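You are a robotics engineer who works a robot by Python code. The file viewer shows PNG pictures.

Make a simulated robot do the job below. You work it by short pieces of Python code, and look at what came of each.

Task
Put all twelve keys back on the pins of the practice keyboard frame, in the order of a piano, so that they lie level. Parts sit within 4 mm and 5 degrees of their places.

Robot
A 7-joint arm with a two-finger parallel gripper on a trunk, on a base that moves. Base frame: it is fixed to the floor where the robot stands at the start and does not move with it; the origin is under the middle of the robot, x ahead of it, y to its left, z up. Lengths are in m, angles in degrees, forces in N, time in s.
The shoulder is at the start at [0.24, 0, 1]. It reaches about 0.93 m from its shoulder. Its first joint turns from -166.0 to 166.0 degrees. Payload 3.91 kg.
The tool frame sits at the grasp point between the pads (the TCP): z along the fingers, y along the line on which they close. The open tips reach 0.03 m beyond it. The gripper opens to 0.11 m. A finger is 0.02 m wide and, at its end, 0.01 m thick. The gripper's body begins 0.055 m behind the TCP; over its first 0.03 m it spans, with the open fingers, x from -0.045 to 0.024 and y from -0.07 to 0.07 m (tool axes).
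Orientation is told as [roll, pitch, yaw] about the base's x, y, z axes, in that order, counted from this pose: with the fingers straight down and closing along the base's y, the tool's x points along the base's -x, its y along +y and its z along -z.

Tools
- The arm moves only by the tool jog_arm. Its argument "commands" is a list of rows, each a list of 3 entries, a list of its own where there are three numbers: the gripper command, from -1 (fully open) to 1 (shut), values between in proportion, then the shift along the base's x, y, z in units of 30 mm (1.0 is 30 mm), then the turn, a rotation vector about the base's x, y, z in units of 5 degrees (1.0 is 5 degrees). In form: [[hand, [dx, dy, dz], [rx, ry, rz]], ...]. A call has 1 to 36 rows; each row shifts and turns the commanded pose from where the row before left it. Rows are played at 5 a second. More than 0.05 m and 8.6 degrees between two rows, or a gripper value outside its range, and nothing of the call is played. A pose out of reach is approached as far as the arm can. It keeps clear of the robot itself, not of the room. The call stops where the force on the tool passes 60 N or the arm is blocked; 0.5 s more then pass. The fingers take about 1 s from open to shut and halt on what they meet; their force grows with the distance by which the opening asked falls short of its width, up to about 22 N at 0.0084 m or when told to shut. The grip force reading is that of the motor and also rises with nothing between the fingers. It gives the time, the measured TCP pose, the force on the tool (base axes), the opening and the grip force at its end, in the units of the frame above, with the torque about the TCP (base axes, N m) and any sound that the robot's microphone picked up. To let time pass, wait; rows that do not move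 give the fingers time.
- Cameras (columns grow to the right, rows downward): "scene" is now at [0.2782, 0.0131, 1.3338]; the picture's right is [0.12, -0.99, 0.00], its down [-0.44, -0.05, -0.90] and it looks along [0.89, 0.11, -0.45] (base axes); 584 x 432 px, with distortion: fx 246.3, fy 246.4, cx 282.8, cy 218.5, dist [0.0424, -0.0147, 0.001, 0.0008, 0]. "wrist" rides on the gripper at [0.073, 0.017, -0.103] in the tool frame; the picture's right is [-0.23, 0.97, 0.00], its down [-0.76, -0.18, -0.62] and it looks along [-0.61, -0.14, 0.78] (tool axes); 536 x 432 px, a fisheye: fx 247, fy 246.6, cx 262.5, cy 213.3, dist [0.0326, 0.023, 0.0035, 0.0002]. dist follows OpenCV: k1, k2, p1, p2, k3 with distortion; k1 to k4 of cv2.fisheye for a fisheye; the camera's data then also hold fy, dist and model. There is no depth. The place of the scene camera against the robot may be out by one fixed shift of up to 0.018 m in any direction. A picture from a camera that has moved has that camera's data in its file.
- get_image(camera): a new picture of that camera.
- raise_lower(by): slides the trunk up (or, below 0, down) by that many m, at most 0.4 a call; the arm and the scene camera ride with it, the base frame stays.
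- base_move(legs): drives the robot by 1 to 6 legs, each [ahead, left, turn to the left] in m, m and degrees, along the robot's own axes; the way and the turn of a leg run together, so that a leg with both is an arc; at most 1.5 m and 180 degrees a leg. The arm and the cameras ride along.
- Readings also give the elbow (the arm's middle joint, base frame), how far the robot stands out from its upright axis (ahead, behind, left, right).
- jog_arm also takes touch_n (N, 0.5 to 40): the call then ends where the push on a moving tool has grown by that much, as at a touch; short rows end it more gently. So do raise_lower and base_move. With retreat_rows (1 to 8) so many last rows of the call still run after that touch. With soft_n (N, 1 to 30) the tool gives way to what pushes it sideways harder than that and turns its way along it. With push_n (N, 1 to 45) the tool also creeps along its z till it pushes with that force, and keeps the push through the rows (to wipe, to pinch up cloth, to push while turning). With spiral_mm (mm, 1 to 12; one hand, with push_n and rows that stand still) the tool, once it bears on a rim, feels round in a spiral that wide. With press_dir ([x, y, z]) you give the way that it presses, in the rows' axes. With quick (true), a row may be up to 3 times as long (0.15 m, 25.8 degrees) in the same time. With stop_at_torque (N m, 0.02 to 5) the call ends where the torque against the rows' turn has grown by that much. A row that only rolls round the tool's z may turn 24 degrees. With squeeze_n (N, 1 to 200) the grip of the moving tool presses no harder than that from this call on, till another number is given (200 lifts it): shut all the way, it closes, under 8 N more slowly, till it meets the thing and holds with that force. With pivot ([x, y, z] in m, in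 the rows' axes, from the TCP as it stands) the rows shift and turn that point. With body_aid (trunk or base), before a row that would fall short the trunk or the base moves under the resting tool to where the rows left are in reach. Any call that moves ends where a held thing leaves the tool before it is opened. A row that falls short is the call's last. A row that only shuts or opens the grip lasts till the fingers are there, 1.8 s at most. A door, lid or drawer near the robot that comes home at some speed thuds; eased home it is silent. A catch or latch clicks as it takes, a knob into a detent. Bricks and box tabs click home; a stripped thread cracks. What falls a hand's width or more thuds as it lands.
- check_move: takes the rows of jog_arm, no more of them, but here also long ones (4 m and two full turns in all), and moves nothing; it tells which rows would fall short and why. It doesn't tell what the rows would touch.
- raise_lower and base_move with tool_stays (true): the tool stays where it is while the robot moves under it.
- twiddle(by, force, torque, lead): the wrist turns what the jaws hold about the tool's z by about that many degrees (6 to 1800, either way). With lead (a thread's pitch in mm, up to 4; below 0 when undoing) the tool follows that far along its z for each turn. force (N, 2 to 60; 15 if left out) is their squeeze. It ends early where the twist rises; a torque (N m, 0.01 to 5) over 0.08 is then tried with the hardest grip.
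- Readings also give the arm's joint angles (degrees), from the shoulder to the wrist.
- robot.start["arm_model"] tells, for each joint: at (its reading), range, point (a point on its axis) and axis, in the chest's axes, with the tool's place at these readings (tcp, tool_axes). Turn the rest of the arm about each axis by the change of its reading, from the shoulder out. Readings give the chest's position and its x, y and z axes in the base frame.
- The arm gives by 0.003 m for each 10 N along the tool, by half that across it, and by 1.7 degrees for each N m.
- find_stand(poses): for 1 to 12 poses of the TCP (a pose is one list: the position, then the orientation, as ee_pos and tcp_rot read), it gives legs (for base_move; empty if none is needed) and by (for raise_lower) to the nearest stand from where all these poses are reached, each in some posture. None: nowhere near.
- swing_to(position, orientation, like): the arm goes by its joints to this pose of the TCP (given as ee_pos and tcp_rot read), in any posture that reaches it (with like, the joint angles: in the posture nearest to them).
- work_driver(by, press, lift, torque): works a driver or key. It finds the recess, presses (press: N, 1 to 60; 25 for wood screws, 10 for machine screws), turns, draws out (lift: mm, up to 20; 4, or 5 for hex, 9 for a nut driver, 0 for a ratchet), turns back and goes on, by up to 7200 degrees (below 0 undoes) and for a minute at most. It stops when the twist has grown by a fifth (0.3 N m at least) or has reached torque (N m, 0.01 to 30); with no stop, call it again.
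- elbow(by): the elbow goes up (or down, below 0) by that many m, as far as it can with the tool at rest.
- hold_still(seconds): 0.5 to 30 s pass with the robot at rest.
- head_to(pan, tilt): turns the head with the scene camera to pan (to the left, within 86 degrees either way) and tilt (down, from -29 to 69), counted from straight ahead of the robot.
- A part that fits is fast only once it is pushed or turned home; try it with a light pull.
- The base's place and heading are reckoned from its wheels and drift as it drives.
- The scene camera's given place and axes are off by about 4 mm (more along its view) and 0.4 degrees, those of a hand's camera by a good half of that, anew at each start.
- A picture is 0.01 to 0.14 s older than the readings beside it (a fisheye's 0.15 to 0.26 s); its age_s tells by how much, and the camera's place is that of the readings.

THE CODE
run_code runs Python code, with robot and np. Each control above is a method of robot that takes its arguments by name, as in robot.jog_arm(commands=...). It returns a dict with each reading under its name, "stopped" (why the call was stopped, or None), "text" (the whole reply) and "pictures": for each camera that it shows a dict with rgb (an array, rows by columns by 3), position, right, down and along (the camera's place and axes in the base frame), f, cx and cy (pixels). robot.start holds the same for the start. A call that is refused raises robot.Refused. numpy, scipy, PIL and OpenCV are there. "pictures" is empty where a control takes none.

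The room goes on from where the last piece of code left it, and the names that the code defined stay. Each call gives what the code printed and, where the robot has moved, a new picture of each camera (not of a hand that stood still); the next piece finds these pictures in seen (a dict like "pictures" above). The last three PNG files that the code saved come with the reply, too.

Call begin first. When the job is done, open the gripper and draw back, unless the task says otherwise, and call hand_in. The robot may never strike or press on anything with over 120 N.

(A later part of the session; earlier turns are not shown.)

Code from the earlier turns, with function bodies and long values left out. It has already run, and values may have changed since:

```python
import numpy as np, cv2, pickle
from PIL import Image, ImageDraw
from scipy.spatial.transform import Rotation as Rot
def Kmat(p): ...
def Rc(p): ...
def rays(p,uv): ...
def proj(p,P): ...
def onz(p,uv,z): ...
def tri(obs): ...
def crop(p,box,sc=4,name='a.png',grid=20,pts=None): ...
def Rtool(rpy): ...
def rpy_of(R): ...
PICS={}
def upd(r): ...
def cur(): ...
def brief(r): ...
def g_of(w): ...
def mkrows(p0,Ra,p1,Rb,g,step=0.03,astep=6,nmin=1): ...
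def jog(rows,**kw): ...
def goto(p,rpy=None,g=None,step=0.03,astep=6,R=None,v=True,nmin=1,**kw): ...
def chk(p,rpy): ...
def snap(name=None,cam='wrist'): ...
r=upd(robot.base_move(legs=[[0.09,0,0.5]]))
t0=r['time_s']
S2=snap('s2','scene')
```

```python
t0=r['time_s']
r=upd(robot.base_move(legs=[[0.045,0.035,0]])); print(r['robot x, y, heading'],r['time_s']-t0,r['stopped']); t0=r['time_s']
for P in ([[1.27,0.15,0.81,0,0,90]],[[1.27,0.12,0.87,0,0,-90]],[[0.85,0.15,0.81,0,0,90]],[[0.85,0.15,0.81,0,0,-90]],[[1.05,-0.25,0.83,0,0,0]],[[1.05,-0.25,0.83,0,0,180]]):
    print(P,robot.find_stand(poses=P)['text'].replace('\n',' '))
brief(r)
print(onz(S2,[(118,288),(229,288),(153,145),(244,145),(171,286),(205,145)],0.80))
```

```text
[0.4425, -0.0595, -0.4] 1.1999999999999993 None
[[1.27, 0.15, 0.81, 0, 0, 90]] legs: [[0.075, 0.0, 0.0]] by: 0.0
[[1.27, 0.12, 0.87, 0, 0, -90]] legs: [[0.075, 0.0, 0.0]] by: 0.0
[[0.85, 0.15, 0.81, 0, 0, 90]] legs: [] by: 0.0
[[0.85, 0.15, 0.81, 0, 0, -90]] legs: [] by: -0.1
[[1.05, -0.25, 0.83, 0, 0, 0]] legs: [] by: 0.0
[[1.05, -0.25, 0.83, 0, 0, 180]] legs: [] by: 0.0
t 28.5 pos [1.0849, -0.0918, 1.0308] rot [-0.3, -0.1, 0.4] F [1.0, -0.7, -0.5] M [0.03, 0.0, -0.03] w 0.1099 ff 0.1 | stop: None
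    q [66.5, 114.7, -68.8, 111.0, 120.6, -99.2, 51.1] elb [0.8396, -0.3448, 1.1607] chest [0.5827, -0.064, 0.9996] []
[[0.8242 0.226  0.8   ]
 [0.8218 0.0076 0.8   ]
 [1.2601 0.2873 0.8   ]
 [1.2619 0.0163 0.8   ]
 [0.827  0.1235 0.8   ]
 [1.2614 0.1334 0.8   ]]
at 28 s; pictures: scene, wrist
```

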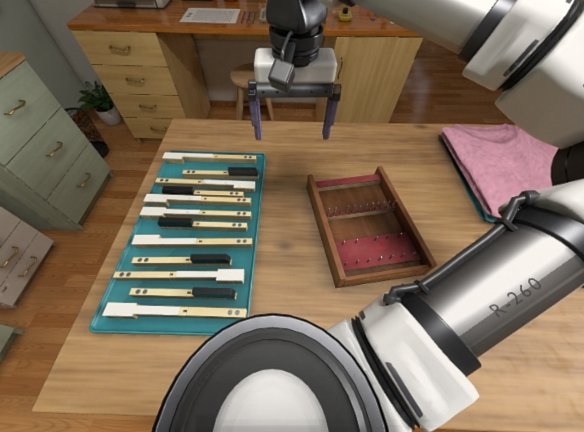

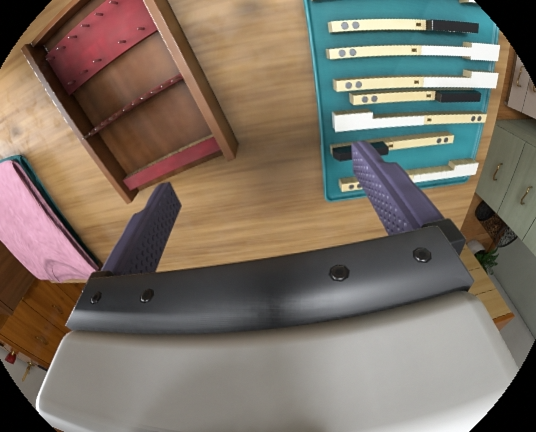

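```python
print(chk([1.262,0.15,0.82],[0,0,90]))
print(chk([1.262,0.15,0.82],[0,0,-90]))
r=goto([1.00,-0.25,0.92],[0,0,10]); robot.hold_still(seconds=0.5)
upd(robot.hold_still(seconds=0.5))
p=snap('f0'); crop(p,(0,0,536,300),2.5,'a.png')
r=goto([1.08,-0.235,0.92],[0,0,10]); upd(robot.hold_still(seconds=0.5))
p=snap('f1'); crop(p,(0,0,536,300),2.5,'b.png')
```

```text
every row is in reach
every row is in reach
t 30.5 pos [0.9991, -0.2488, 0.9195] rot [0.3, -0.3, 10.3] F [-0.4, 0.4, -0.3] M [0.0, 0.0, 0.02] w 0.1099 ff 0.1 | stop: None
    q [94.7, 97.2, -72.6, 126.7, 106.4, -99.0, 24.1] elb [0.6856, -0.4218, 1.0549] chest [0.5829, -0.0636, 1.0001] []
t 32.6 pos [1.0812, -0.2371, 0.9202] rot [-0.1, 0.3, 9.6] F [0.3, 0.5, -0.5] M [0.01, -0.01, -0.05] w 0.1099 ff 0.0 | stop: None
    q [81.2, 99.6, -76.5, 113.7, 104.4, -98.6, 25.0] elb [0.7688, -0.4077, 1.0659] chest [0.5834, -0.0624, 0.9967] []
at 33 s; pictures: scene, wrist, a.png, b.png
```

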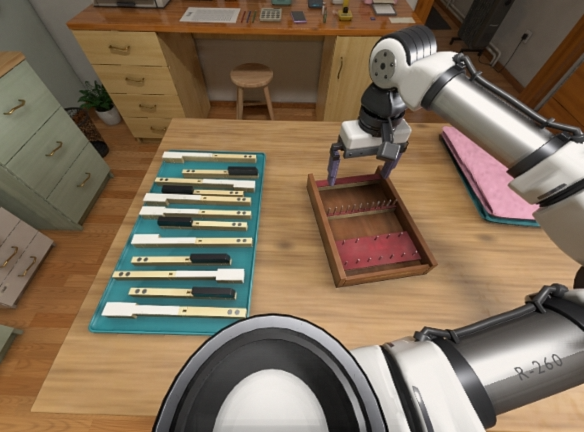

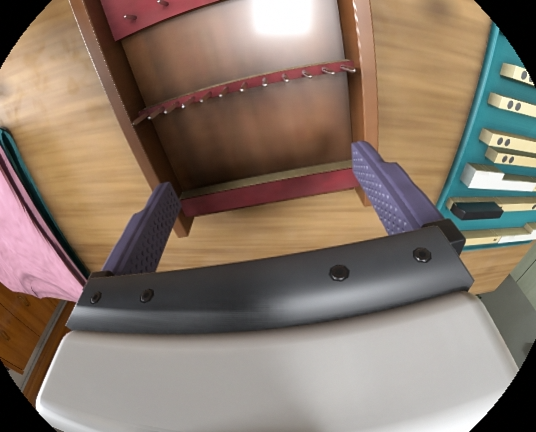

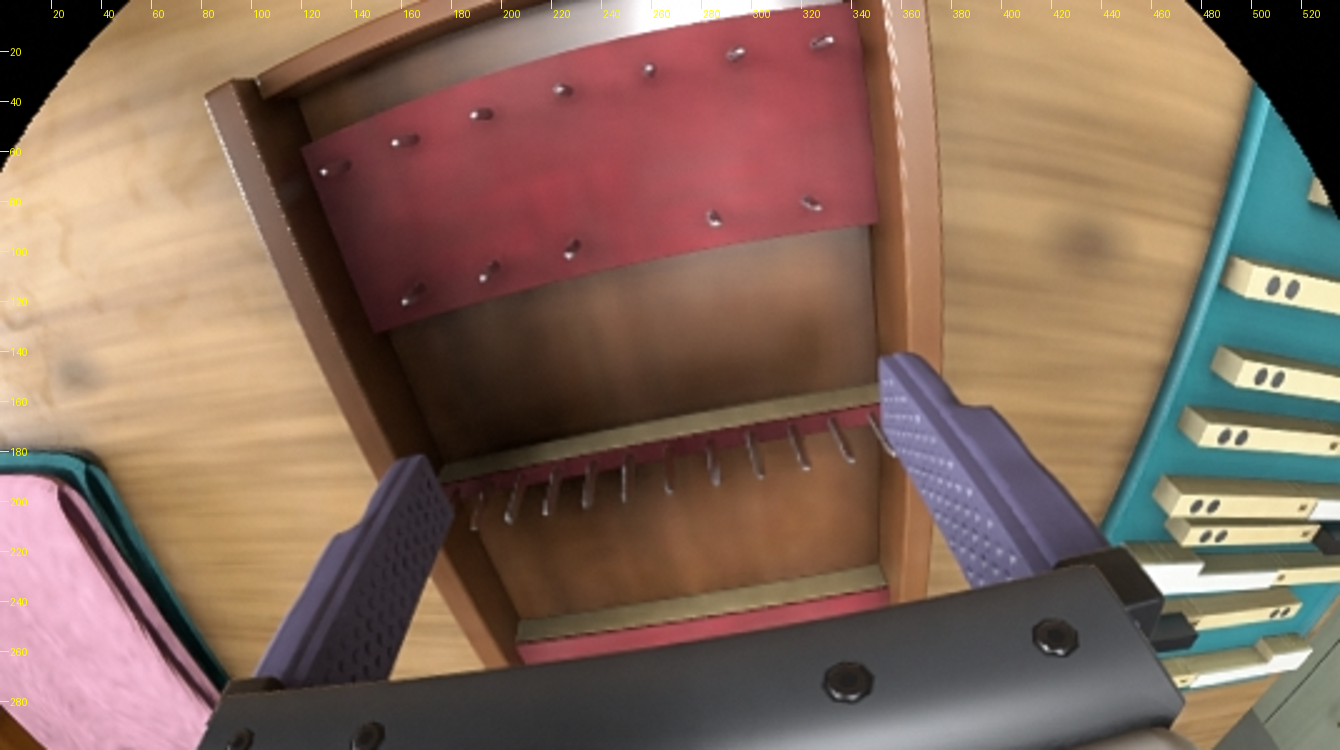

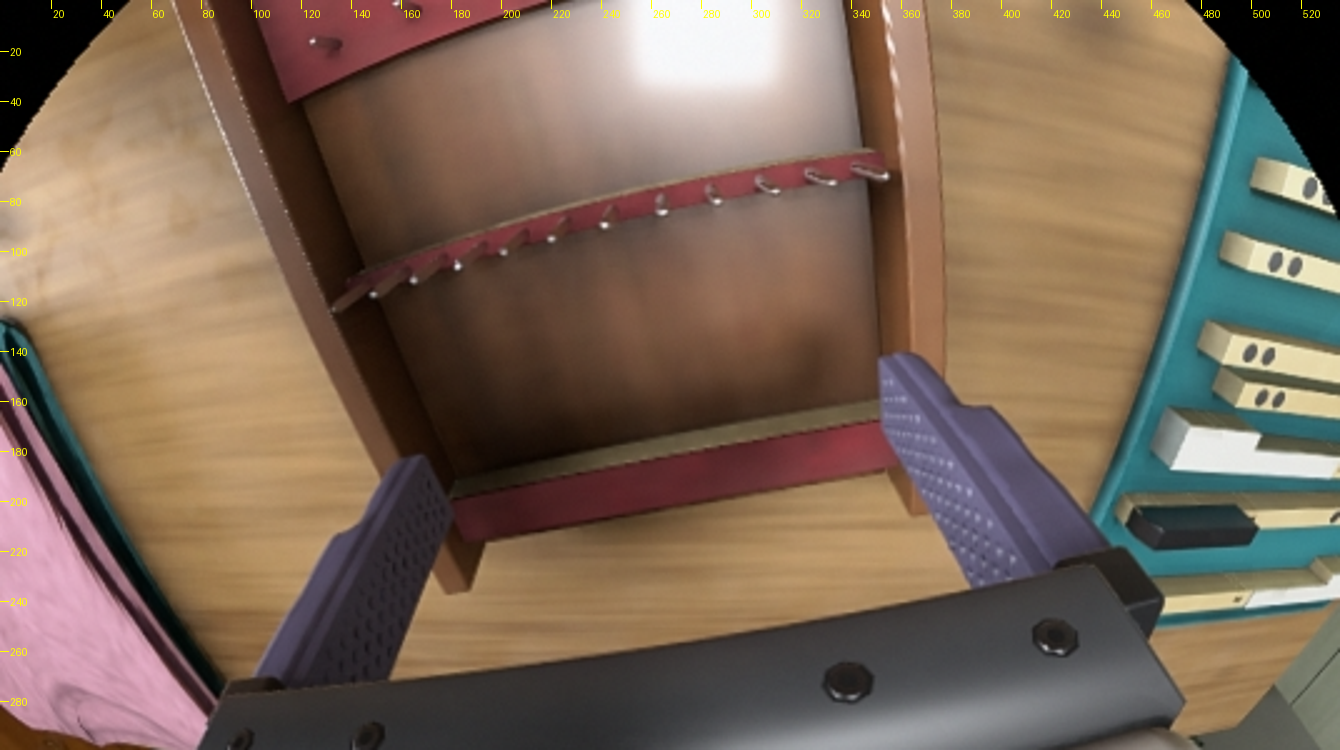

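```python
def view(name,pos,rpy,**kw):
    t=chk(pos,rpy)
    if 'every row' not in t: print(name,t); return None
    r=goto(pos,rpy,v=False,**kw)
    if r['stopped']: print('STOP',r['stopped'])
    r=upd(robot.hold_still(seconds=0.6)); 
    print(name,r['ee_pos'],r['tcp_rot'],r['joint angles'],r['elbow'])
    return snap(name)
def sheet(names,fn='a.png',box=(0,0,536,290),sc=1.25,cols=2):
    ims=[crop(PICS[n],box,sc,None,grid=50) for n in names]
    w,h=ims[0].size
    S_=Image.new('RGB',(w*cols,h*((len(ims)+cols-1)//cols)))
    for i,im in enumerate(ims):
        ImageDraw.Draw(im).text((w//2,h-15),names[i],fill=(255,255,0)); S_.paste(im,((i%cols)*w,(i//cols)*h))
    S_.save(fn)
view('f2',[0.985,-0.245,0.96],[0,0,10])
view('f3',[1.00,-0.21,0.94],[0,0,55])
view('f4',[0.995,-0.23,0.94],[0,0,100])
view('f5',[0.97,-0.24,0.94],[0,0,145])
view('f6',[0.98,-0.25,0.93],[0,0,188])
view('f7',[1.00,-0.29,0.94],[0,0,-35])
view('f8',[0.995,-0.28,0.94],[0,0,-80])
view('f9',[0.99,-0.25,0.90],[0,-25,10])
sheet(['f2','f3','f4','f5'],'a.png');sheet([n for n in ['f6','f7','f8','f9'] if n in PICS],'b.png')
```

```text
f2 [0.9841, -0.2423, 0.9611] [0.1, -0.3, 10.2] [97.1, 103.2, -67.9, 126.5, 113.9, -99.0, 23.6] [0.6714, -0.412, 1.0911]
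f3 [1.0001, -0.2102, 0.9389] [-0.4, 0.4, 54.9] [90.6, 100.0, -69.9, 128.4, 110.2, -99.4, -13.9] [0.7147, -0.4179, 1.0761]
f4 [0.9951, -0.2315, 0.9406] [0.4, -0.1, 100.1] [93.3, 99.4, -69.9, 127.2, 110.1, -100.0, -62.9] [0.6944, -0.4205, 1.0707]
f5 [0.9715, -0.24, 0.941] [-0.1, -0.2, 145.1] [98.5, 100.6, -69.0, 130.1, 112.0, -98.7, -110.0] [0.6655, -0.4149, 1.0775]
f6 [0.9787, -0.2503, 0.9276] [-0.3, 0.1, -172.4] [97.4, 96.3, -70.3, 129.0, 107.7, -100.8, -153.3] [0.6694, -0.4235, 1.0505]
f7 would fall short: row 3, 4, 5, 6, 7, 8, 9, 10, 11, 12 (row 3: joint 6, 7 at its end (1 is at the shoulder); short by 0.005 m and 12.0 degrees; another posture of the arm reaches the last pose; with body_aid the robot looks for a place from which the rows are in reach)
f8 would fall short: row 3, 4, 5, 6, 7, 8 (row 3: joint 6, 7 at its end (1 is at the shoulder); short by 0.006 m and 13.0 degrees; another posture of the arm reaches the last pose; with body_aid the robot looks for a place from which the rows are in reach)
f9 [0.9899, -0.2502, 0.9013] [0.3, -25.0, 10.1] [115.8, 107.6, -78.2, 139.7, 103.6, -59.7, 16.5] [0.5673, -0.3844, 1.1096]
at 52 s; pictures: scene, wrist, a.png, b.png
```

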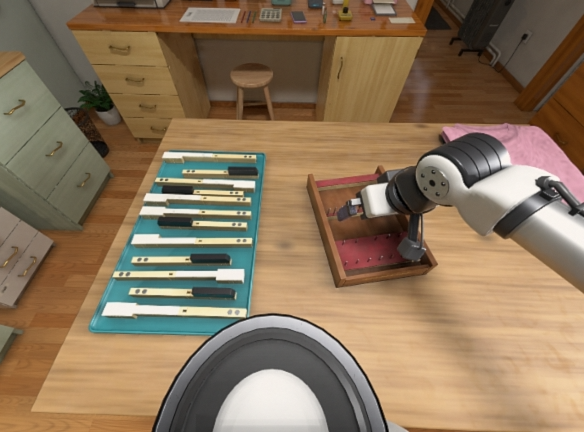

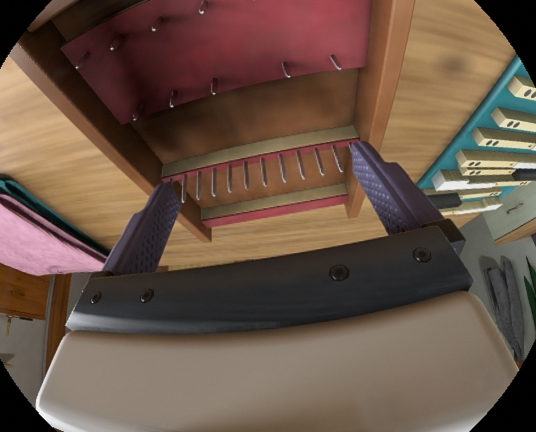

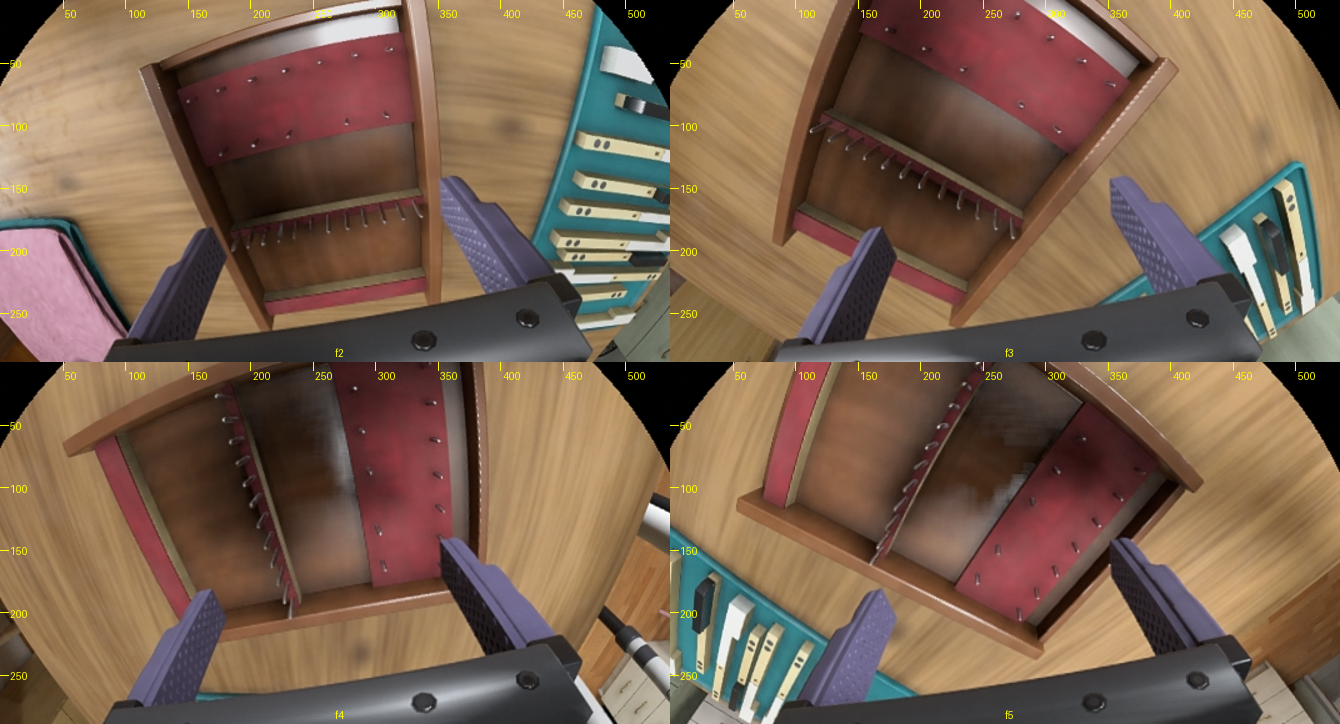

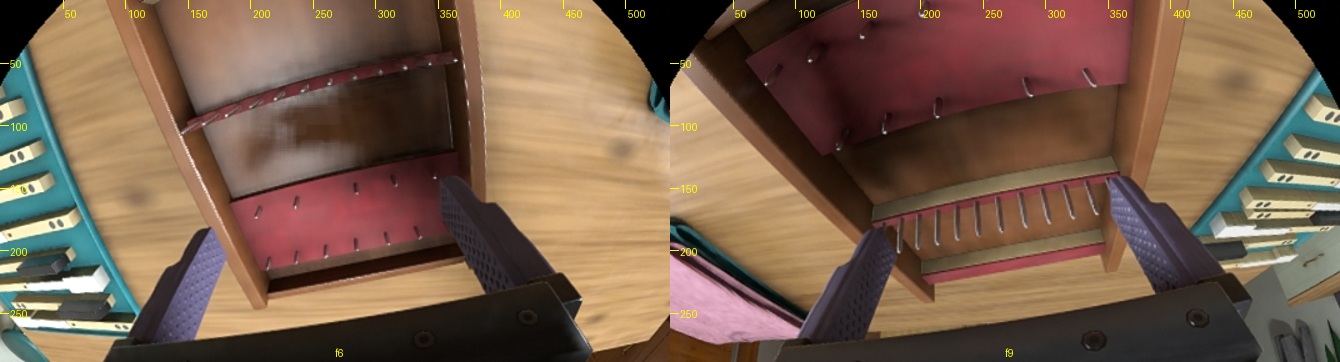

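```python
view('f10',[1.03,-0.245,0.885],[0,-25,10])
view('f7',[1.00,-0.29,0.94],[0,0,-35])
view('f8',[0.995,-0.28,0.94],[0,0,-80])
for n,f in zip(['f10','f7','f8'],'abc'): crop(PICS[n],(40,0,440,270),3.3,f+'.png')
```

```text
f10 [1.0267, -0.2455, 0.8917] [-0.4, -24.4, 10.1] [107.6, 109.1, -82.7, 135.9, 99.6, -58.5, 21.1] [0.6103, -0.3986, 1.1212]
f7 [1.0045, -0.2893, 0.9335] [0.2, -0.7, -35.1] [99.8, 109.3, -77.6, 121.3, 112.2, -89.5, 58.7] [0.6552, -0.4015, 1.1253]
f8 [0.9955, -0.279, 0.9409] [0.2, 0.2, -79.7] [100.5, 109.4, -76.0, 122.9, 113.8, -90.5, 104.6] [0.6568, -0.4023, 1.1283]
at 59 s; pictures: scene, wrist, a.png, b.png, c.png
```

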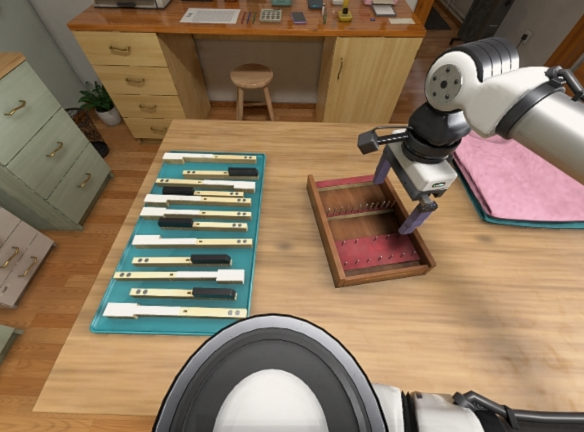

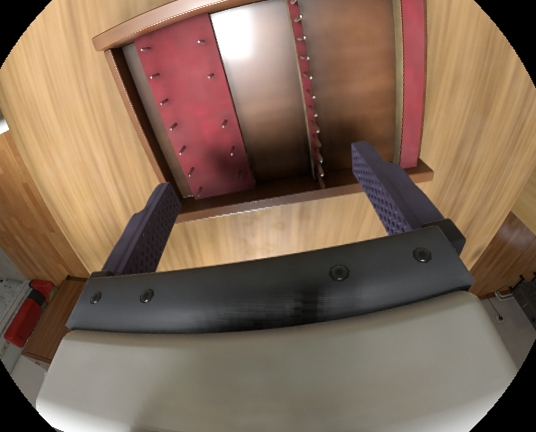

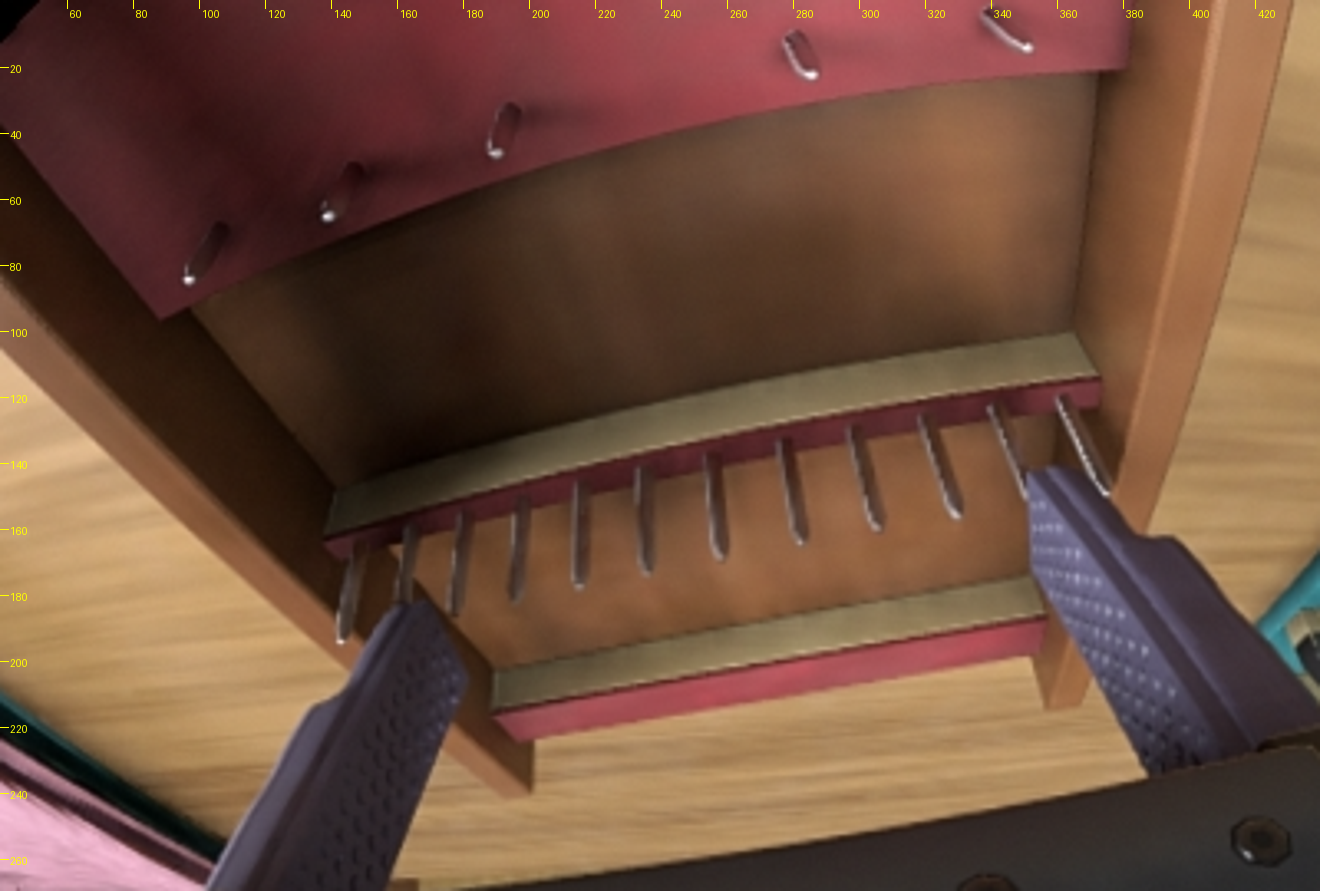

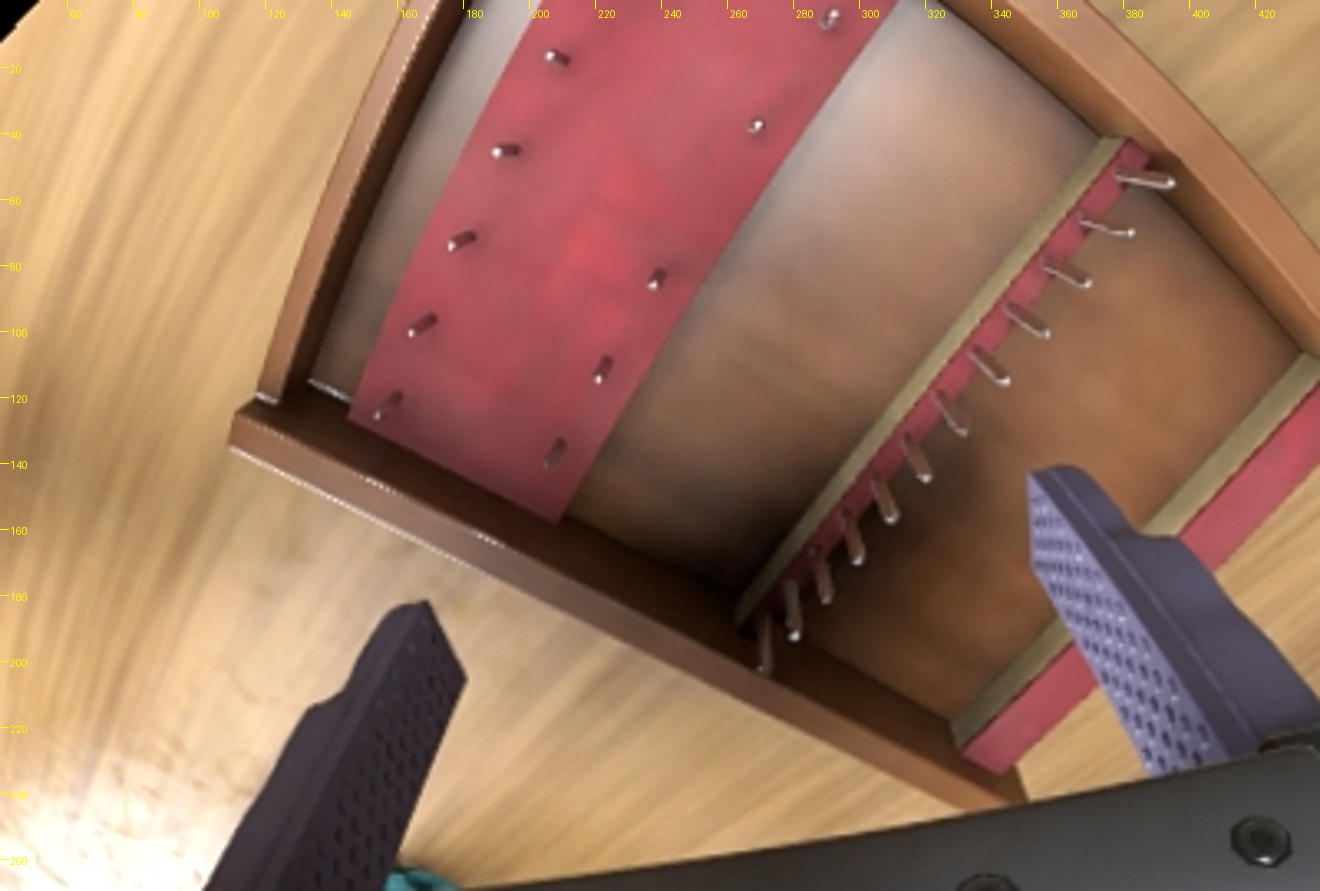

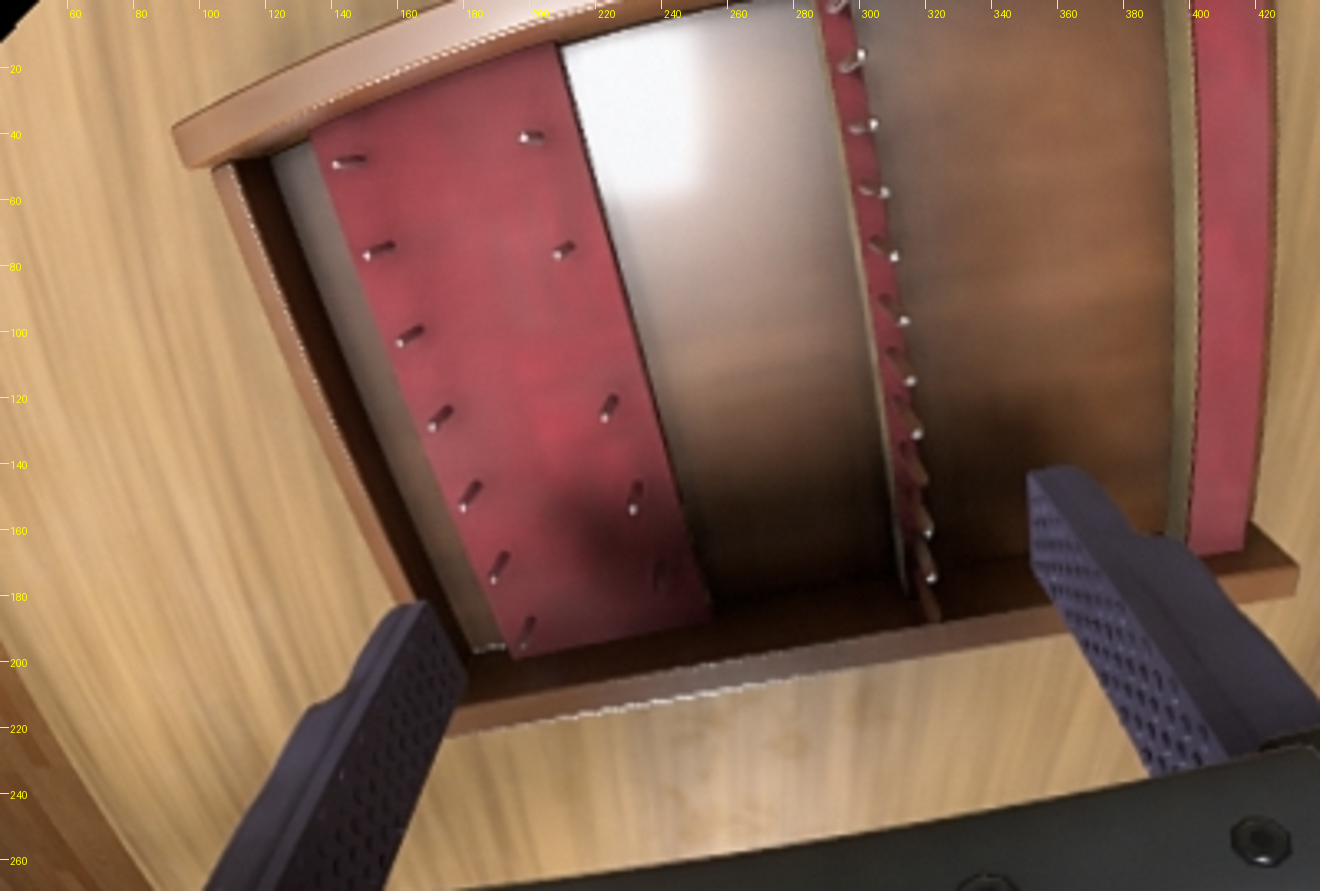

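```python
def c25(x,y): return np.array([x/2.5-.5,y/2.5-.5])
def c33(x,y): return np.array([x/3.3-.5+40,y/3.3-.5])
P=PICS
T={}
T['feltFR']=[(P['f0'],c25(303,148)),(P['f8'],c33(511,659)),(P['f7'],c33(348,416))]
T['feltRR']=[(P['f0'],c25(375,332)),(P['f8'],c33(712,620)),(P['f7'],c33(558,522)),(P['f10'],c33(161,321)),(P['f1'],c25(288,102))]
T['feltRL']=[(P['f0'],c25(877,222)),(P['f8'],c33(556,42)),(P['f10'],c33(1126,69))]
T['balFL']=[(P['f10'],c33(1099,377)),(P['f7'],c33(1128,139)),(P['f1'],c25(882,152))]
T['balRL']=[(P['f10'],c33(1101,406)),(P['f7'],c33(1152,157))]
T['backFR']=[(P['f10'],c33(493,713)),(P['f7'],c33(957,750)),(P['f1'],c25(451,499)),(P['f8'],c33(1188,556))]
T['backRR']=[(P['f10'],c33(519,741)),(P['f7'],c33(1001,774)),(P['f1'],c25(469,543)),(P['f8'],c33(1243,548))]
T['pin0']=[(P['f10'],c33(1106,492)),(P['f7'],c33(1171,183)),(P['f1'],c25(886,176)),(P['f0'],c25(892,453))]
T['pin4']=[(P['f10'],c33(801,541)),(P['f7'],c33(1006,381)),(P['f1'],c25(662,211)),(P['f0'],c25(716,483)),(P['f8'],c33(894,257))]
T['pin11']=[(P['f10'],c33(341,639)),(P['f7'],c33(763,670)),(P['f1'],c25(337,309))]
T['w0']=[(P['f0'],c25(829,41)),(P['f8'],c33(337,164))]
T['w5']=[(P['f0'],c25(396,143)),(P['f8'],c33(494,579)),(P['f7'],c33(413,332))]
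T['b0']=[(P['f0'],c25(818,206)),(P['f8'],c33(525,138)),(P['f10'],c33(1027,48)),(P['f7'],c33(833,16))]
T['b3']=[(P['f0'],c25(483,277)),(P['f8'],c33(633,509)),(P['f10'],c33(328,216)),(P['f7'],c33(599,378))]
T['chRFo']=[(P['f0'],c25(205,97)),(P['f7'],c33(229,449))]
T['chRFi']=[(P['f0'],c25(233,79)),(P['f7'],c33(236,414))]
T['chRRo']=[(P['f1'],c25(447,593)),(P['f8'],c33(1296,594)),(P['f10'],c33(507,798))]
T['chRRi']=[(P['f1'],c25(470,591)),(P['f8'],c33(1298,565)),(P['f10'],c33(532,795))]
X={}
for k,v in T.items():
    X[k],e=tri(v); print(k,X[k],[tuple(a) for a in np.array(e).tolist()])
d=X['pin0']-X['pin11']; print(np.linalg.norm(d)/11,np.degrees(np.arctan2(d[1],d[0]))-90)
```

```text
feltFR [ 0.9184 -0.3511  0.8293] [(1.8, -1.4), (0.2, 1.3), (0.4, 0.5)]
feltRR [ 0.9842 -0.343   0.8275] [(1.1, -0.7), (-0.6, 2.6), (-1.0, 1.2), (2.4, -0.5), (2.3, 0.4)]
feltRL [ 0.9584 -0.1742  0.8229] [(1.4, -0.3), (0.6, 1.0), (-0.4, -0.2)]
balFL [ 1.0177 -0.166   0.8339] [(0.7, -0.0), (-1.7, 1.1), (1.5, 0.5)]
balRL [ 1.0258 -0.1626  0.8336] [(0.9, -0.3), (-0.3, 0.8)]
backFR [ 1.1348 -0.3195  0.8335] [(1.6, -0.9), (-0.2, 0.4), (1.0, 1.0), (-1.3, 2.0)]
backRR [ 1.1558 -0.3165  0.834 ] [(1.7, -0.7), (-1.0, 0.5), (1.7, 0.2), (-0.5, 2.3)]
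pin0 [ 1.0223 -0.174   0.8617] [(0.2, 0.5), (-2.6, 1.9), (1.6, 0.8), (1.4, -0.7)]
pin4 [ 1.0317 -0.2301  0.8609] [(1.8, -0.3), (-1.8, 1.6), (3.5, 1.3), (1.3, -1.1), (-0.2, 3.3)]
pin11 [ 1.0459 -0.3253  0.8617] [(1.5, -0.3), (-1.3, 1.2), (0.7, -0.4)]
w0 [ 0.904  -0.1956  0.8367] [(1.8, -0.9), (1.2, 1.2)]
w5 [ 0.9232 -0.3156  0.8393] [(2.5, -1.7), (0.4, 1.4), (0.2, 1.0)]
b0 [ 0.9516 -0.1976  0.8376] [(1.6, -0.5), (0.8, 1.2), (0.8, -0.8), (-0.1, 0.8)]
b3 [ 0.9669 -0.2969  0.8403] [(1.6, -1.0), (0.3, 2.1), (3.7, -1.0), (-0.8, 1.3)]
chRFo [ 0.8984 -0.3648  0.8548] [(0.8, -0.2), (-0.4, 0.6)]
chRFi [ 0.8962 -0.3546  0.8548] [(0.8, -0.2), (-0.3, 0.6)]
chRRo [ 1.1706 -0.3259  0.8481] [(2.4, 0.6), (-1.2, 2.9), (0.7, -0.6)]
chRRi [ 1.1683 -0.3156  0.8485] [(1.9, -0.2), (-0.4, 3.4), (1.2, -0.8)]
0.013915153976957206 8.863751026551924
at 59 s; pictures: none, as the robot has not moved
```

```python
h3=r'''
from scipy.optimize import least_squares
from scipy import ndimage as ndi
def mkmask(open_=True):
    m=np.ones((432,536),np.uint8)
    cv2.fillPoly(m,[np.array([(0,432),(30,400),(62,325),(88,270),(250,256),(385,230),(452,215),(470,238),(478,285),(536,380),(536,432)])],0)
    if open_:
        cv2.fillPoly(m,[np.array([(349,141),(366,137),(386,158),(400,160),(447,218),(385,240),(349,172)])],0)
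        cv2.fillPoly(m,[np.array([(169,178),(184,205),(159,275),(98,275),(131,211),(142,206),(156,182)])],0)
    yy,xx=np.mgrid[:432,:536]
    m[np.hypot(xx-262.5,yy-213.3)>285]=0
    m[:3]=0; m[:,:3]=0; m[:,-3:]=0
    return m
MASK=mkmask()
def withpose(p,pos,R):
    q=dict(p); q['position']=np.array(pos); q['right'],q['down'],q['along']=R[:,0],R[:,1],R[:,2]; return q
def perturb(p,d):
    R=Rc(p); return withpose(p,p['position']+R@d[:3],R@Rot.from_rotvec(d[3:]).as_matrix())
def samp(img,uv):
    uv=np.asarray(uv)
    if img.ndim==2: return ndi.map_coordinates(img,[uv[...,1],uv[...,0]],order=1,mode='nearest')
    return np.stack([ndi.map_coordinates(img[...,c],[uv[...,1],uv[...,0]],order=1,mode='nearest') for c in range(img.shape[2])],-1)
def inmask(m,uv):
    u=np.round(uv[...,0]).astype(int);v=np.round(uv[...,1]).astype(int)
    ok=(u>=0)&(u<m.shape[1])&(v>=0)&(v<m.shape[0])
    return ok&(m[np.clip(v,0,m.shape[0]-1),np.clip(u,0,m.shape[1]-1)]>0)
'''
open('h3.py','w').write(h3); exec(h3)
names=['f0','f1','f2','f3','f4','f5','f6','f7','f8','f9','f10']
# frame params
FP=dict(x=1.034,y=-0.2497,yaw=8.9,hw=0.085,ho=0.095,uf0=-0.128,uf1=-0.063,zf=0.827,bw=0.004,zb=0.834,ub0=0.089,ub1=0.110,zk=0.834,zc=0.852,uc0=-0.152,uc1=0.123,
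        pitch=0.0138,zpin=0.8615,uw=-0.120,zw=0.838,ubk=-0.073,wp=0.0236)
def F2W(fp,Q):
    Q=np.array(Q,float).reshape(-1,3); a=np.radians(fp['yaw']); c,s_=np.cos(a),np.sin(a)
    return np.c_[fp['x']+c*Q[:,0]-s_*Q[:,1],fp['y']+s_*Q[:,0]+c*Q[:,1],Q[:,2]]
def W2F(fp,Q):
    Q=np.array(Q,float).reshape(-1,3); a=np.radians(fp['yaw']); c,s_=np.cos(a),np.sin(a)
    dx=Q[:,0]-fp['x'];dy=Q[:,1]-fp['y']
    return np.c_[c*dx+s_*dy,-s_*dx+c*dy,Q[:,2]]
def fpoints(fp):
    f=fp;D={}
    D['feltFR']=(f['uf0'],-f['hw'],f['zf']);D['feltRR']=(f['uf1'],-f['hw'],f['zf']);D['feltRL']=(f['uf1'],f['hw'],f['zf'])
    D['balFL']=(-f['bw'],f['hw'],f['zb']);D['balRL']=(f['bw'],f['hw'],f['zb'])
    D['backFR']=(f['ub0'],-f['hw'],f['zk']);D['backRR']=(f['ub1'],-f['hw'],f['zk'])
    for i in range(12): D['pin%d'%i]=(0,(5.5-i)*f['pitch']+f.get('dv%d'%i,0),f['zpin'])
    for i in range(7): D['w%d'%i]=(f['uw'],(3-i)*f['wp'],f['zw'])
    for j,i in enumerate([1,3,6,8,10]): D['b%d'%j]=(f['ubk'],(5.5-i)*f['pitch']+f.get('dv%d'%i,0),f['zw'])
    D['chRFo']=(f['uc0'],-f['ho'],f['zc']);D['chRFi']=(f['uc0'],-f['hw'],f['zc']);D['chRRo']=(f['uc1'],-f['ho'],f['zc']);D['chRRi']=(f['uc1'],-f['hw'],f['zc'])
    return D
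nm_of={id(PICS[n]):n for n in names}
obs=[(nm_of[id(p)],k,uv) for k,v in T.items() for p,uv in v]
keys=list(FP)
def unpack(x,keys,names):
    fp=dict(zip(keys,x[:len(keys)])); he=x[len(keys):len(keys)+6]; dv=x[len(keys)+6:].reshape(-1,6)
    return fp,he,dict(zip(names,dv))
def res(x):
    fp,he,dv=unpack(x,keys,names); D=fpoints(fp)
    cams={n:perturb(PICS[n],he+dv[n]) for n in names}
    r=[ (proj(cams[n],F2W(fp,D[k]))[0]-uv)/0.5 for n,k,uv in obs]
    r=np.concatenate(r)
    sg=np.array([.0007]*3+[.004]*3)
    return np.r_[r,he/np.array([.003]*3+[.006]*3),np.concatenate([dv[n]/sg for n in names])]
x0=np.r_[[FP[k] for k in keys],np.zeros(6+6*len(names))]
sol=least_squares(res,x0,x_scale=np.r_[[1 if k=='yaw' else .001 for k in keys],np.ones(6+6*len(names))*.001],loss='soft_l1')
fp,he,dv=unpack(sol.x,keys,names)
print({k:round(v,4) for k,v in fp.items()});print(he); print(np.std(sol.fun[:2*len(obs)])*.5)
for n in names: print(n,dv[n]*1000)
```

```text
{'x': np.float64(1.0358), 'y': np.float64(-0.25), 'yaw': np.float64(9.0368), 'hw': np.float64(0.0833), 'ho': np.float64(0.0938), 'uf0': np.float64(-0.1291), 'uf1': np.float64(-0.063), 'zf': np.float64(0.8282), 'bw': np.float64(0.0036), 'zb': np.float64(0.836), 'ub0': np.float64(0.0859), 'ub1': np.float64(0.1068), 'zk': np.float64(0.8358), 'zc': np.float64(0.851), 'uc0': np.float64(-0.1517), 'uc1': np.float64(0.1184), 'pitch': np.float64(0.0137), 'zpin': np.float64(0.8618), 'uw': np.float64(-0.1177), 'zw': np.float64(0.8436), 'ubk': np.float64(-0.0731), 'wp': np.float64(0.0234)}
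[ 0.0013  0.      0.0038 -0.0033 -0.0017 -0.002 ]
0.6035253750278284
f0 [ 0.1413  0.302  -0.2614  1.3106 -1.5791 -1.7696]
f1 [ 0.1245 -0.2594 -0.2302  1.2385  0.1176 -1.3326]
f2 [-0.  0.  0.  0. -0.  0.]
f3 [ 0.  0.  0. -0.  0.  0.]
f4 [-0.  0.  0. -0.  0. -0.]
f5 [-0.  0. -0.  0. -0.  0.]
f6 [-0. -0. -0. -0.  0.  0.]
f7 [-0.0396 -0.2596  0.3686 -2.7488 -0.4648  0.1326]
f8 [-0.0903  0.7435 -0.3387 -1.1316  2.7033  2.2058]
f9 [-0.  0.  0.  0. -0. -0.]
f10 [-0.0659 -0.3311  0.9826 -0.3498 -1.1983 -0.0409]
at 59 s; pictures: none, as the robot has not moved
```

```python
def fsegs(f):
    hw=f['hw']; S={}
    S['ff0']=((f['uf0'],-hw,f['zf']),(f['uf0'],hw,f['zf']))
    S['ff1']=((f['uf1'],-hw,f['zf']),(f['uf1'],hw,f['zf']))
    S['ffL']=((f['uf0'],hw,f['zf']),(f['uf1'],hw,f['zf']))
    S['ffR']=((f['uf0'],-hw,f['zf']),(f['uf1'],-hw,f['zf']))
    S['b0']=((-f['bw'],-hw,f['zb']),(-f['bw'],hw,f['zb']))
    S['b1']=((f['bw'],-hw,f['zb']),(f['bw'],hw,f['zb']))
    S['k0']=((f['ub0'],-hw,f['zk']),(f['ub0'],hw,f['zk']))
    S['k1']=((f['ub1'],-hw,f['zk']),(f['ub1'],hw,f['zk']))
    S['cLo']=((f['uc0'],f['ho'],f['zc']),(f['uc1'],f['ho'],f['zc']))
    S['cRo']=((f['uc0'],-f['ho'],f['zc']),(f['uc1'],-f['ho'],f['zc']))
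    S['cLi']=((f['uc0'],hw,f['zc']),(f['uc1'],hw,f['zc']))
    S['cRi']=((f['uc0'],-hw,f['zc']),(f['uc1'],-hw,f['zc']))
    return S
def overlay(cam,fp,fn,box=(40,0,440,270),sc=3.3,extra=None):
    im=crop(cam,box,sc,None); d=ImageDraw.Draw(im)
    def tx(uv): return (uv-np.array(box[:2])+.5)*sc
    for k,(a,b) in fsegs(fp).items():
        t=np.linspace(0,1,30)[:,None]; uv=tx(proj(cam,F2W(fp,np.array(a)*(1-t)+np.array(b)*t)))
        for u in uv: d.ellipse([u[0]-1,u[1]-1,u[0]+1,u[1]+1],fill=(0,255,255))
    for k,q in fpoints(fp).items():
        if k[:3]=='pin' or len(k)==2:
            u=tx(proj(cam,F2W(fp,q))[0]); d.ellipse([u[0]-5,u[1]-5,u[0]+5,u[1]+5],outline=(0,255,0))
    if fn: im.save(fn)
    return im
def visible(fp,cam,Q):
    # hidden by cheeks?
    c=W2F(fp,cam['position'])[0]; Q=np.array(Q).reshape(-1,3)
    t=(fp['zc']-Q[:,2])/(c[2]-Q[:,2]); v=Q[:,1]+t*(c[1]-Q[:,1]); u=Q[:,0]+t*(c[0]-Q[:,0])
    return (Q[:,2]>=fp['zc']-1e-6)|((np.abs(v)<fp['hw']-0.0002)&(u>fp['uc0']+0.008))
def redness(rgb):
    a=rgb.astype(float)+4; return (a[...,0]+0.8*a[...,2]-2*a[...,1])/a.sum(-1)
def find_edges(cam,fp,rng=3.0):
    out=[]; red=redness(cam['rgb']); rgb=cam['rgb'].astype(float)
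    off=np.arange(-rng-1,rng+1.01,0.25)
    for k,(a,b) in fsegs(fp).items():
        if k[0]=='c': continue
        a=np.array(a);b=np.array(b); n=max(6,int(np.linalg.norm(b-a)/0.0068))
        ts=(np.arange(n)+.5)/n
        if k in('b0','b1'): ts=0.5+(np.arange(11)-5)*fp['pitch']/(2*fp['hw'])
        for t in ts:
            Q=a+(b-a)*t
            if not visible(fp,cam,Q)[0]: continue
            uv=proj(cam,F2W(fp,[Q,Q+(b-a)*.001])); tg=uv[1]-uv[0]; tg/=np.linalg.norm(tg); nr=np.array([-tg[1],tg[0]])
            inward={'ff0':(1,0,0),'ff1':(-1,0,0),'ffL':(0,-1,0),'ffR':(0,1,0),'b0':(1,0,0),'b1':(-1,0,0),'k0':(1,0,0),'k1':(-1,0,0)}[k]
            if (proj(cam,F2W(fp,Q+np.array(inward)*.001))[0]-uv[0])@nr<0: nr=-nr
            pts=uv[0]+off[:,None,None]*nr+np.arange(-2,2.1)[None,:,None]*tg
            if not inmask(MASK,pts).all(): continue
            pr=samp(rgb,pts).mean(1)
            rd=redness(pr); 
            if rd[-4:].mean()-rd[:4].mean()<0.08: continue
            g=np.linalg.norm(ndi.gaussian_filter1d(pr,2,axis=0,order=1,mode='nearest'),axis=1)
            i=4+np.argmax(g[4:-4])
            if i in(4,len(g)-5) or g[i]<1.2: continue
            dd=0.5*(g[i-1]-g[i+1])/(g[i-1]-2*g[i]+g[i+1])
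            out.append((k,t,uv[0]+(off[i]+dd*.25)*nr,nr))
    return out
def find_tips(cam,fp,rng=3):
    out=[]; g=cam['rgb'][...,1:].astype(float).mean(-1); dog=ndi.gaussian_filter(g,0.8)-ndi.gaussian_filter(g,2.5)
    for k,q in fpoints(fp).items():
        if not(k[:3]=='pin' or len(k)==2): continue
        if not visible(fp,cam,q)[0]: continue
        uv=proj(cam,F2W(fp,q))[0]
        o=np.arange(-rng,rng+.01,.2); G=uv+np.stack(np.meshgrid(o,o),-1)
        if not inmask(MASK,G).all(): continue
        val=ndi.map_coordinates(dog,[G[...,1],G[...,0]],order=3); i,j=np.unravel_index(val.argmax(),val.shape)
        if val.max()<18 or min(i,j)==0 or max(i,j)==len(o)-1: continue
        out.append((k,G[i,j]))
    return out
def ba(fp,he,dv,names,keys,sg=(.0007,.004),rng=3):
    cams={n:perturb(PICS[n],he+dv[n]) for n in names}
    E={n:find_edges(cams[n],fp,rng) for n in names}; Tp={n:find_tips(cams[n],fp,rng) for n in names}
    def res(x,parts=False):
        f,he,dv=unpack(x,keys,names); f={**fp,**f}; D=fpoints(f); S=fsegs(f); r1=[];r2=[];r3=[]
        for n in names:
            cam=perturb(PICS[n],he+dv[n])
            if E[n]:
                Q=np.array([np.array(S[k][0])*(1-t)+np.array(S[k][1])*t for k,t,_,_ in E[n]])
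                r1.append(((proj(cam,F2W(f,Q))-np.array([e[2] for e in E[n]]))*np.array([e[3] for e in E[n]])).sum(1)/0.6)
            if Tp[n]: r2.append((proj(cam,F2W(f,[D[k] for k,_ in Tp[n]]))-np.array([u for _,u in Tp[n]])).ravel()/0.5)
            o=[(k,uv) for m,k,uv in obs if m==n and k[:2]=='ch']
            if o: r3.append((proj(cam,F2W(f,[D[k] for k,_ in o]))-np.array([u for _,u in o])).ravel()/1.0)
        s6=np.array([sg[0]]*3+[sg[1]]*3)
        if parts: return np.concatenate(r1)*.6,np.concatenate(r2)*.5
        return np.r_[np.concatenate(r1+r2+r3),he/np.array([.003]*3+[.006]*3),np.concatenate([dv[n]/s6 for n in names])]
    x0=np.r_[[fp.get(k,0) for k in keys],he,np.concatenate([dv[n] for n in names])]
    sol=least_squares(res,x0,x_scale=np.r_[[1 if k=='yaw' else .001 for k in keys],np.ones(6+6*len(names))*.001],loss='soft_l1',max_nfev=15)
    f,he,dv=unpack(sol.x,keys,names); a,b=res(sol.x,True)
    print('edges',len(a),np.median(abs(a))*1.48,'tips',len(b)//2,np.median(abs(b))*1.48,{n:(len(E[n]),len(Tp[n])) for n in names})
    return {**fp,**f},he,dv
for rng in (4,3,2):
    fp,he,dv=ba(fp,he,dv,names,keys,rng=rng)
print({k:round(float(v),4) for k,v in fp.items()});print(he*1000)
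for n in names: print(n,dv[n]*1000)
for n,f in zip(['f0','f5','f10'],'abc'): overlay(perturb(PICS[n],he+dv[n]),fp,f+'.png')
```

```text
edges 1079 0.44076062518380593 tips 195 0.7468845960765748 {'f0': (74, 21), 'f1': (77, 11), 'f2': (122, 21), 'f3': (92, 21), 'f4': (107, 18), 'f5': (111, 20), 'f6': (75, 18), 'f7': (92, 19), 'f8': (124, 19), 'f9': (105, 17), 'f10': (100, 10)}
edges 1092 0.3863326087979973 tips 197 0.6770278754375755 {'f0': (80, 22), 'f1': (76, 11), 'f2': (127, 21), 'f3': (102, 21), 'f4': (106, 21), 'f5': (101, 19), 'f6': (75, 21), 'f7': (91, 19), 'f8': (122, 19), 'f9': (112, 15), 'f10': (100, 8)}
edges 1086 0.349034221363037 tips 180 0.5838103897510427 {'f0': (87, 19), 'f1': (75, 11), 'f2': (126, 20), 'f3': (100, 18), 'f4': (107, 19), 'f5': (98, 18), 'f6': (71, 20), 'f7': (92, 19), 'f8': (120, 16), 'f9': (110, 12), 'f10': (100, 8)}
{'x': 1.036, 'y': -0.2491, 'yaw': 8.6798, 'hw': 0.0833, 'ho': 0.0936, 'uf0': -0.1288, 'uf1': -0.0627, 'zf': 0.828, 'bw': 0.0039, 'zb': 0.8363, 'ub0': 0.0849, 'ub1': 0.1076, 'zk': 0.8356, 'zc': 0.85, 'uc0': -0.1514, 'uc1': 0.1186, 'pitch': 0.0136, 'zpin': 0.8624, 'uw': -0.1178, 'zw': 0.843, 'ubk': -0.0728, 'wp': 0.0235}
[ 2.3063  0.5012  4.3664  3.0061 -3.6533  3.0033]
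f0 [ 0.1634  0.6268  0.1776  0.8767 -0.4825 -0.119 ]
f1 [ 0.3852 -0.2768  0.1591 -0.1293 -0.0427 -0.5323]
f2 [-0.1001  0.9055  0.0006 -3.5431  1.89    1.836 ]
f3 [ 0.3547 -0.7751 -0.7375 -2.2146 -2.8912 -1.5237]
f4 [ 0.4664 -0.378  -0.4389  0.1395 -4.418  -2.5515]
f5 [-0.4968  0.5592  0.2693  6.4006  3.8685 -0.2093]
f6 [-0.2044 -0.3761  0.051   4.1534  2.3453  1.109 ]
f7 [-0.6738 -0.1755  0.3308 -0.1271  2.5457  1.4089]
f8 [ 0.2152  0.0012 -0.0916 -1.4286 -0.8129 -1.563 ]
f9 [-1.2681 -0.3936 -0.1325 -0.8797 -2.4594  2.3825]
f10 [ 0.6902  0.7846  0.3402  1.0065 -1.4048  0.9966]
at 59 s; pictures: a.png, b.png, c.png
```

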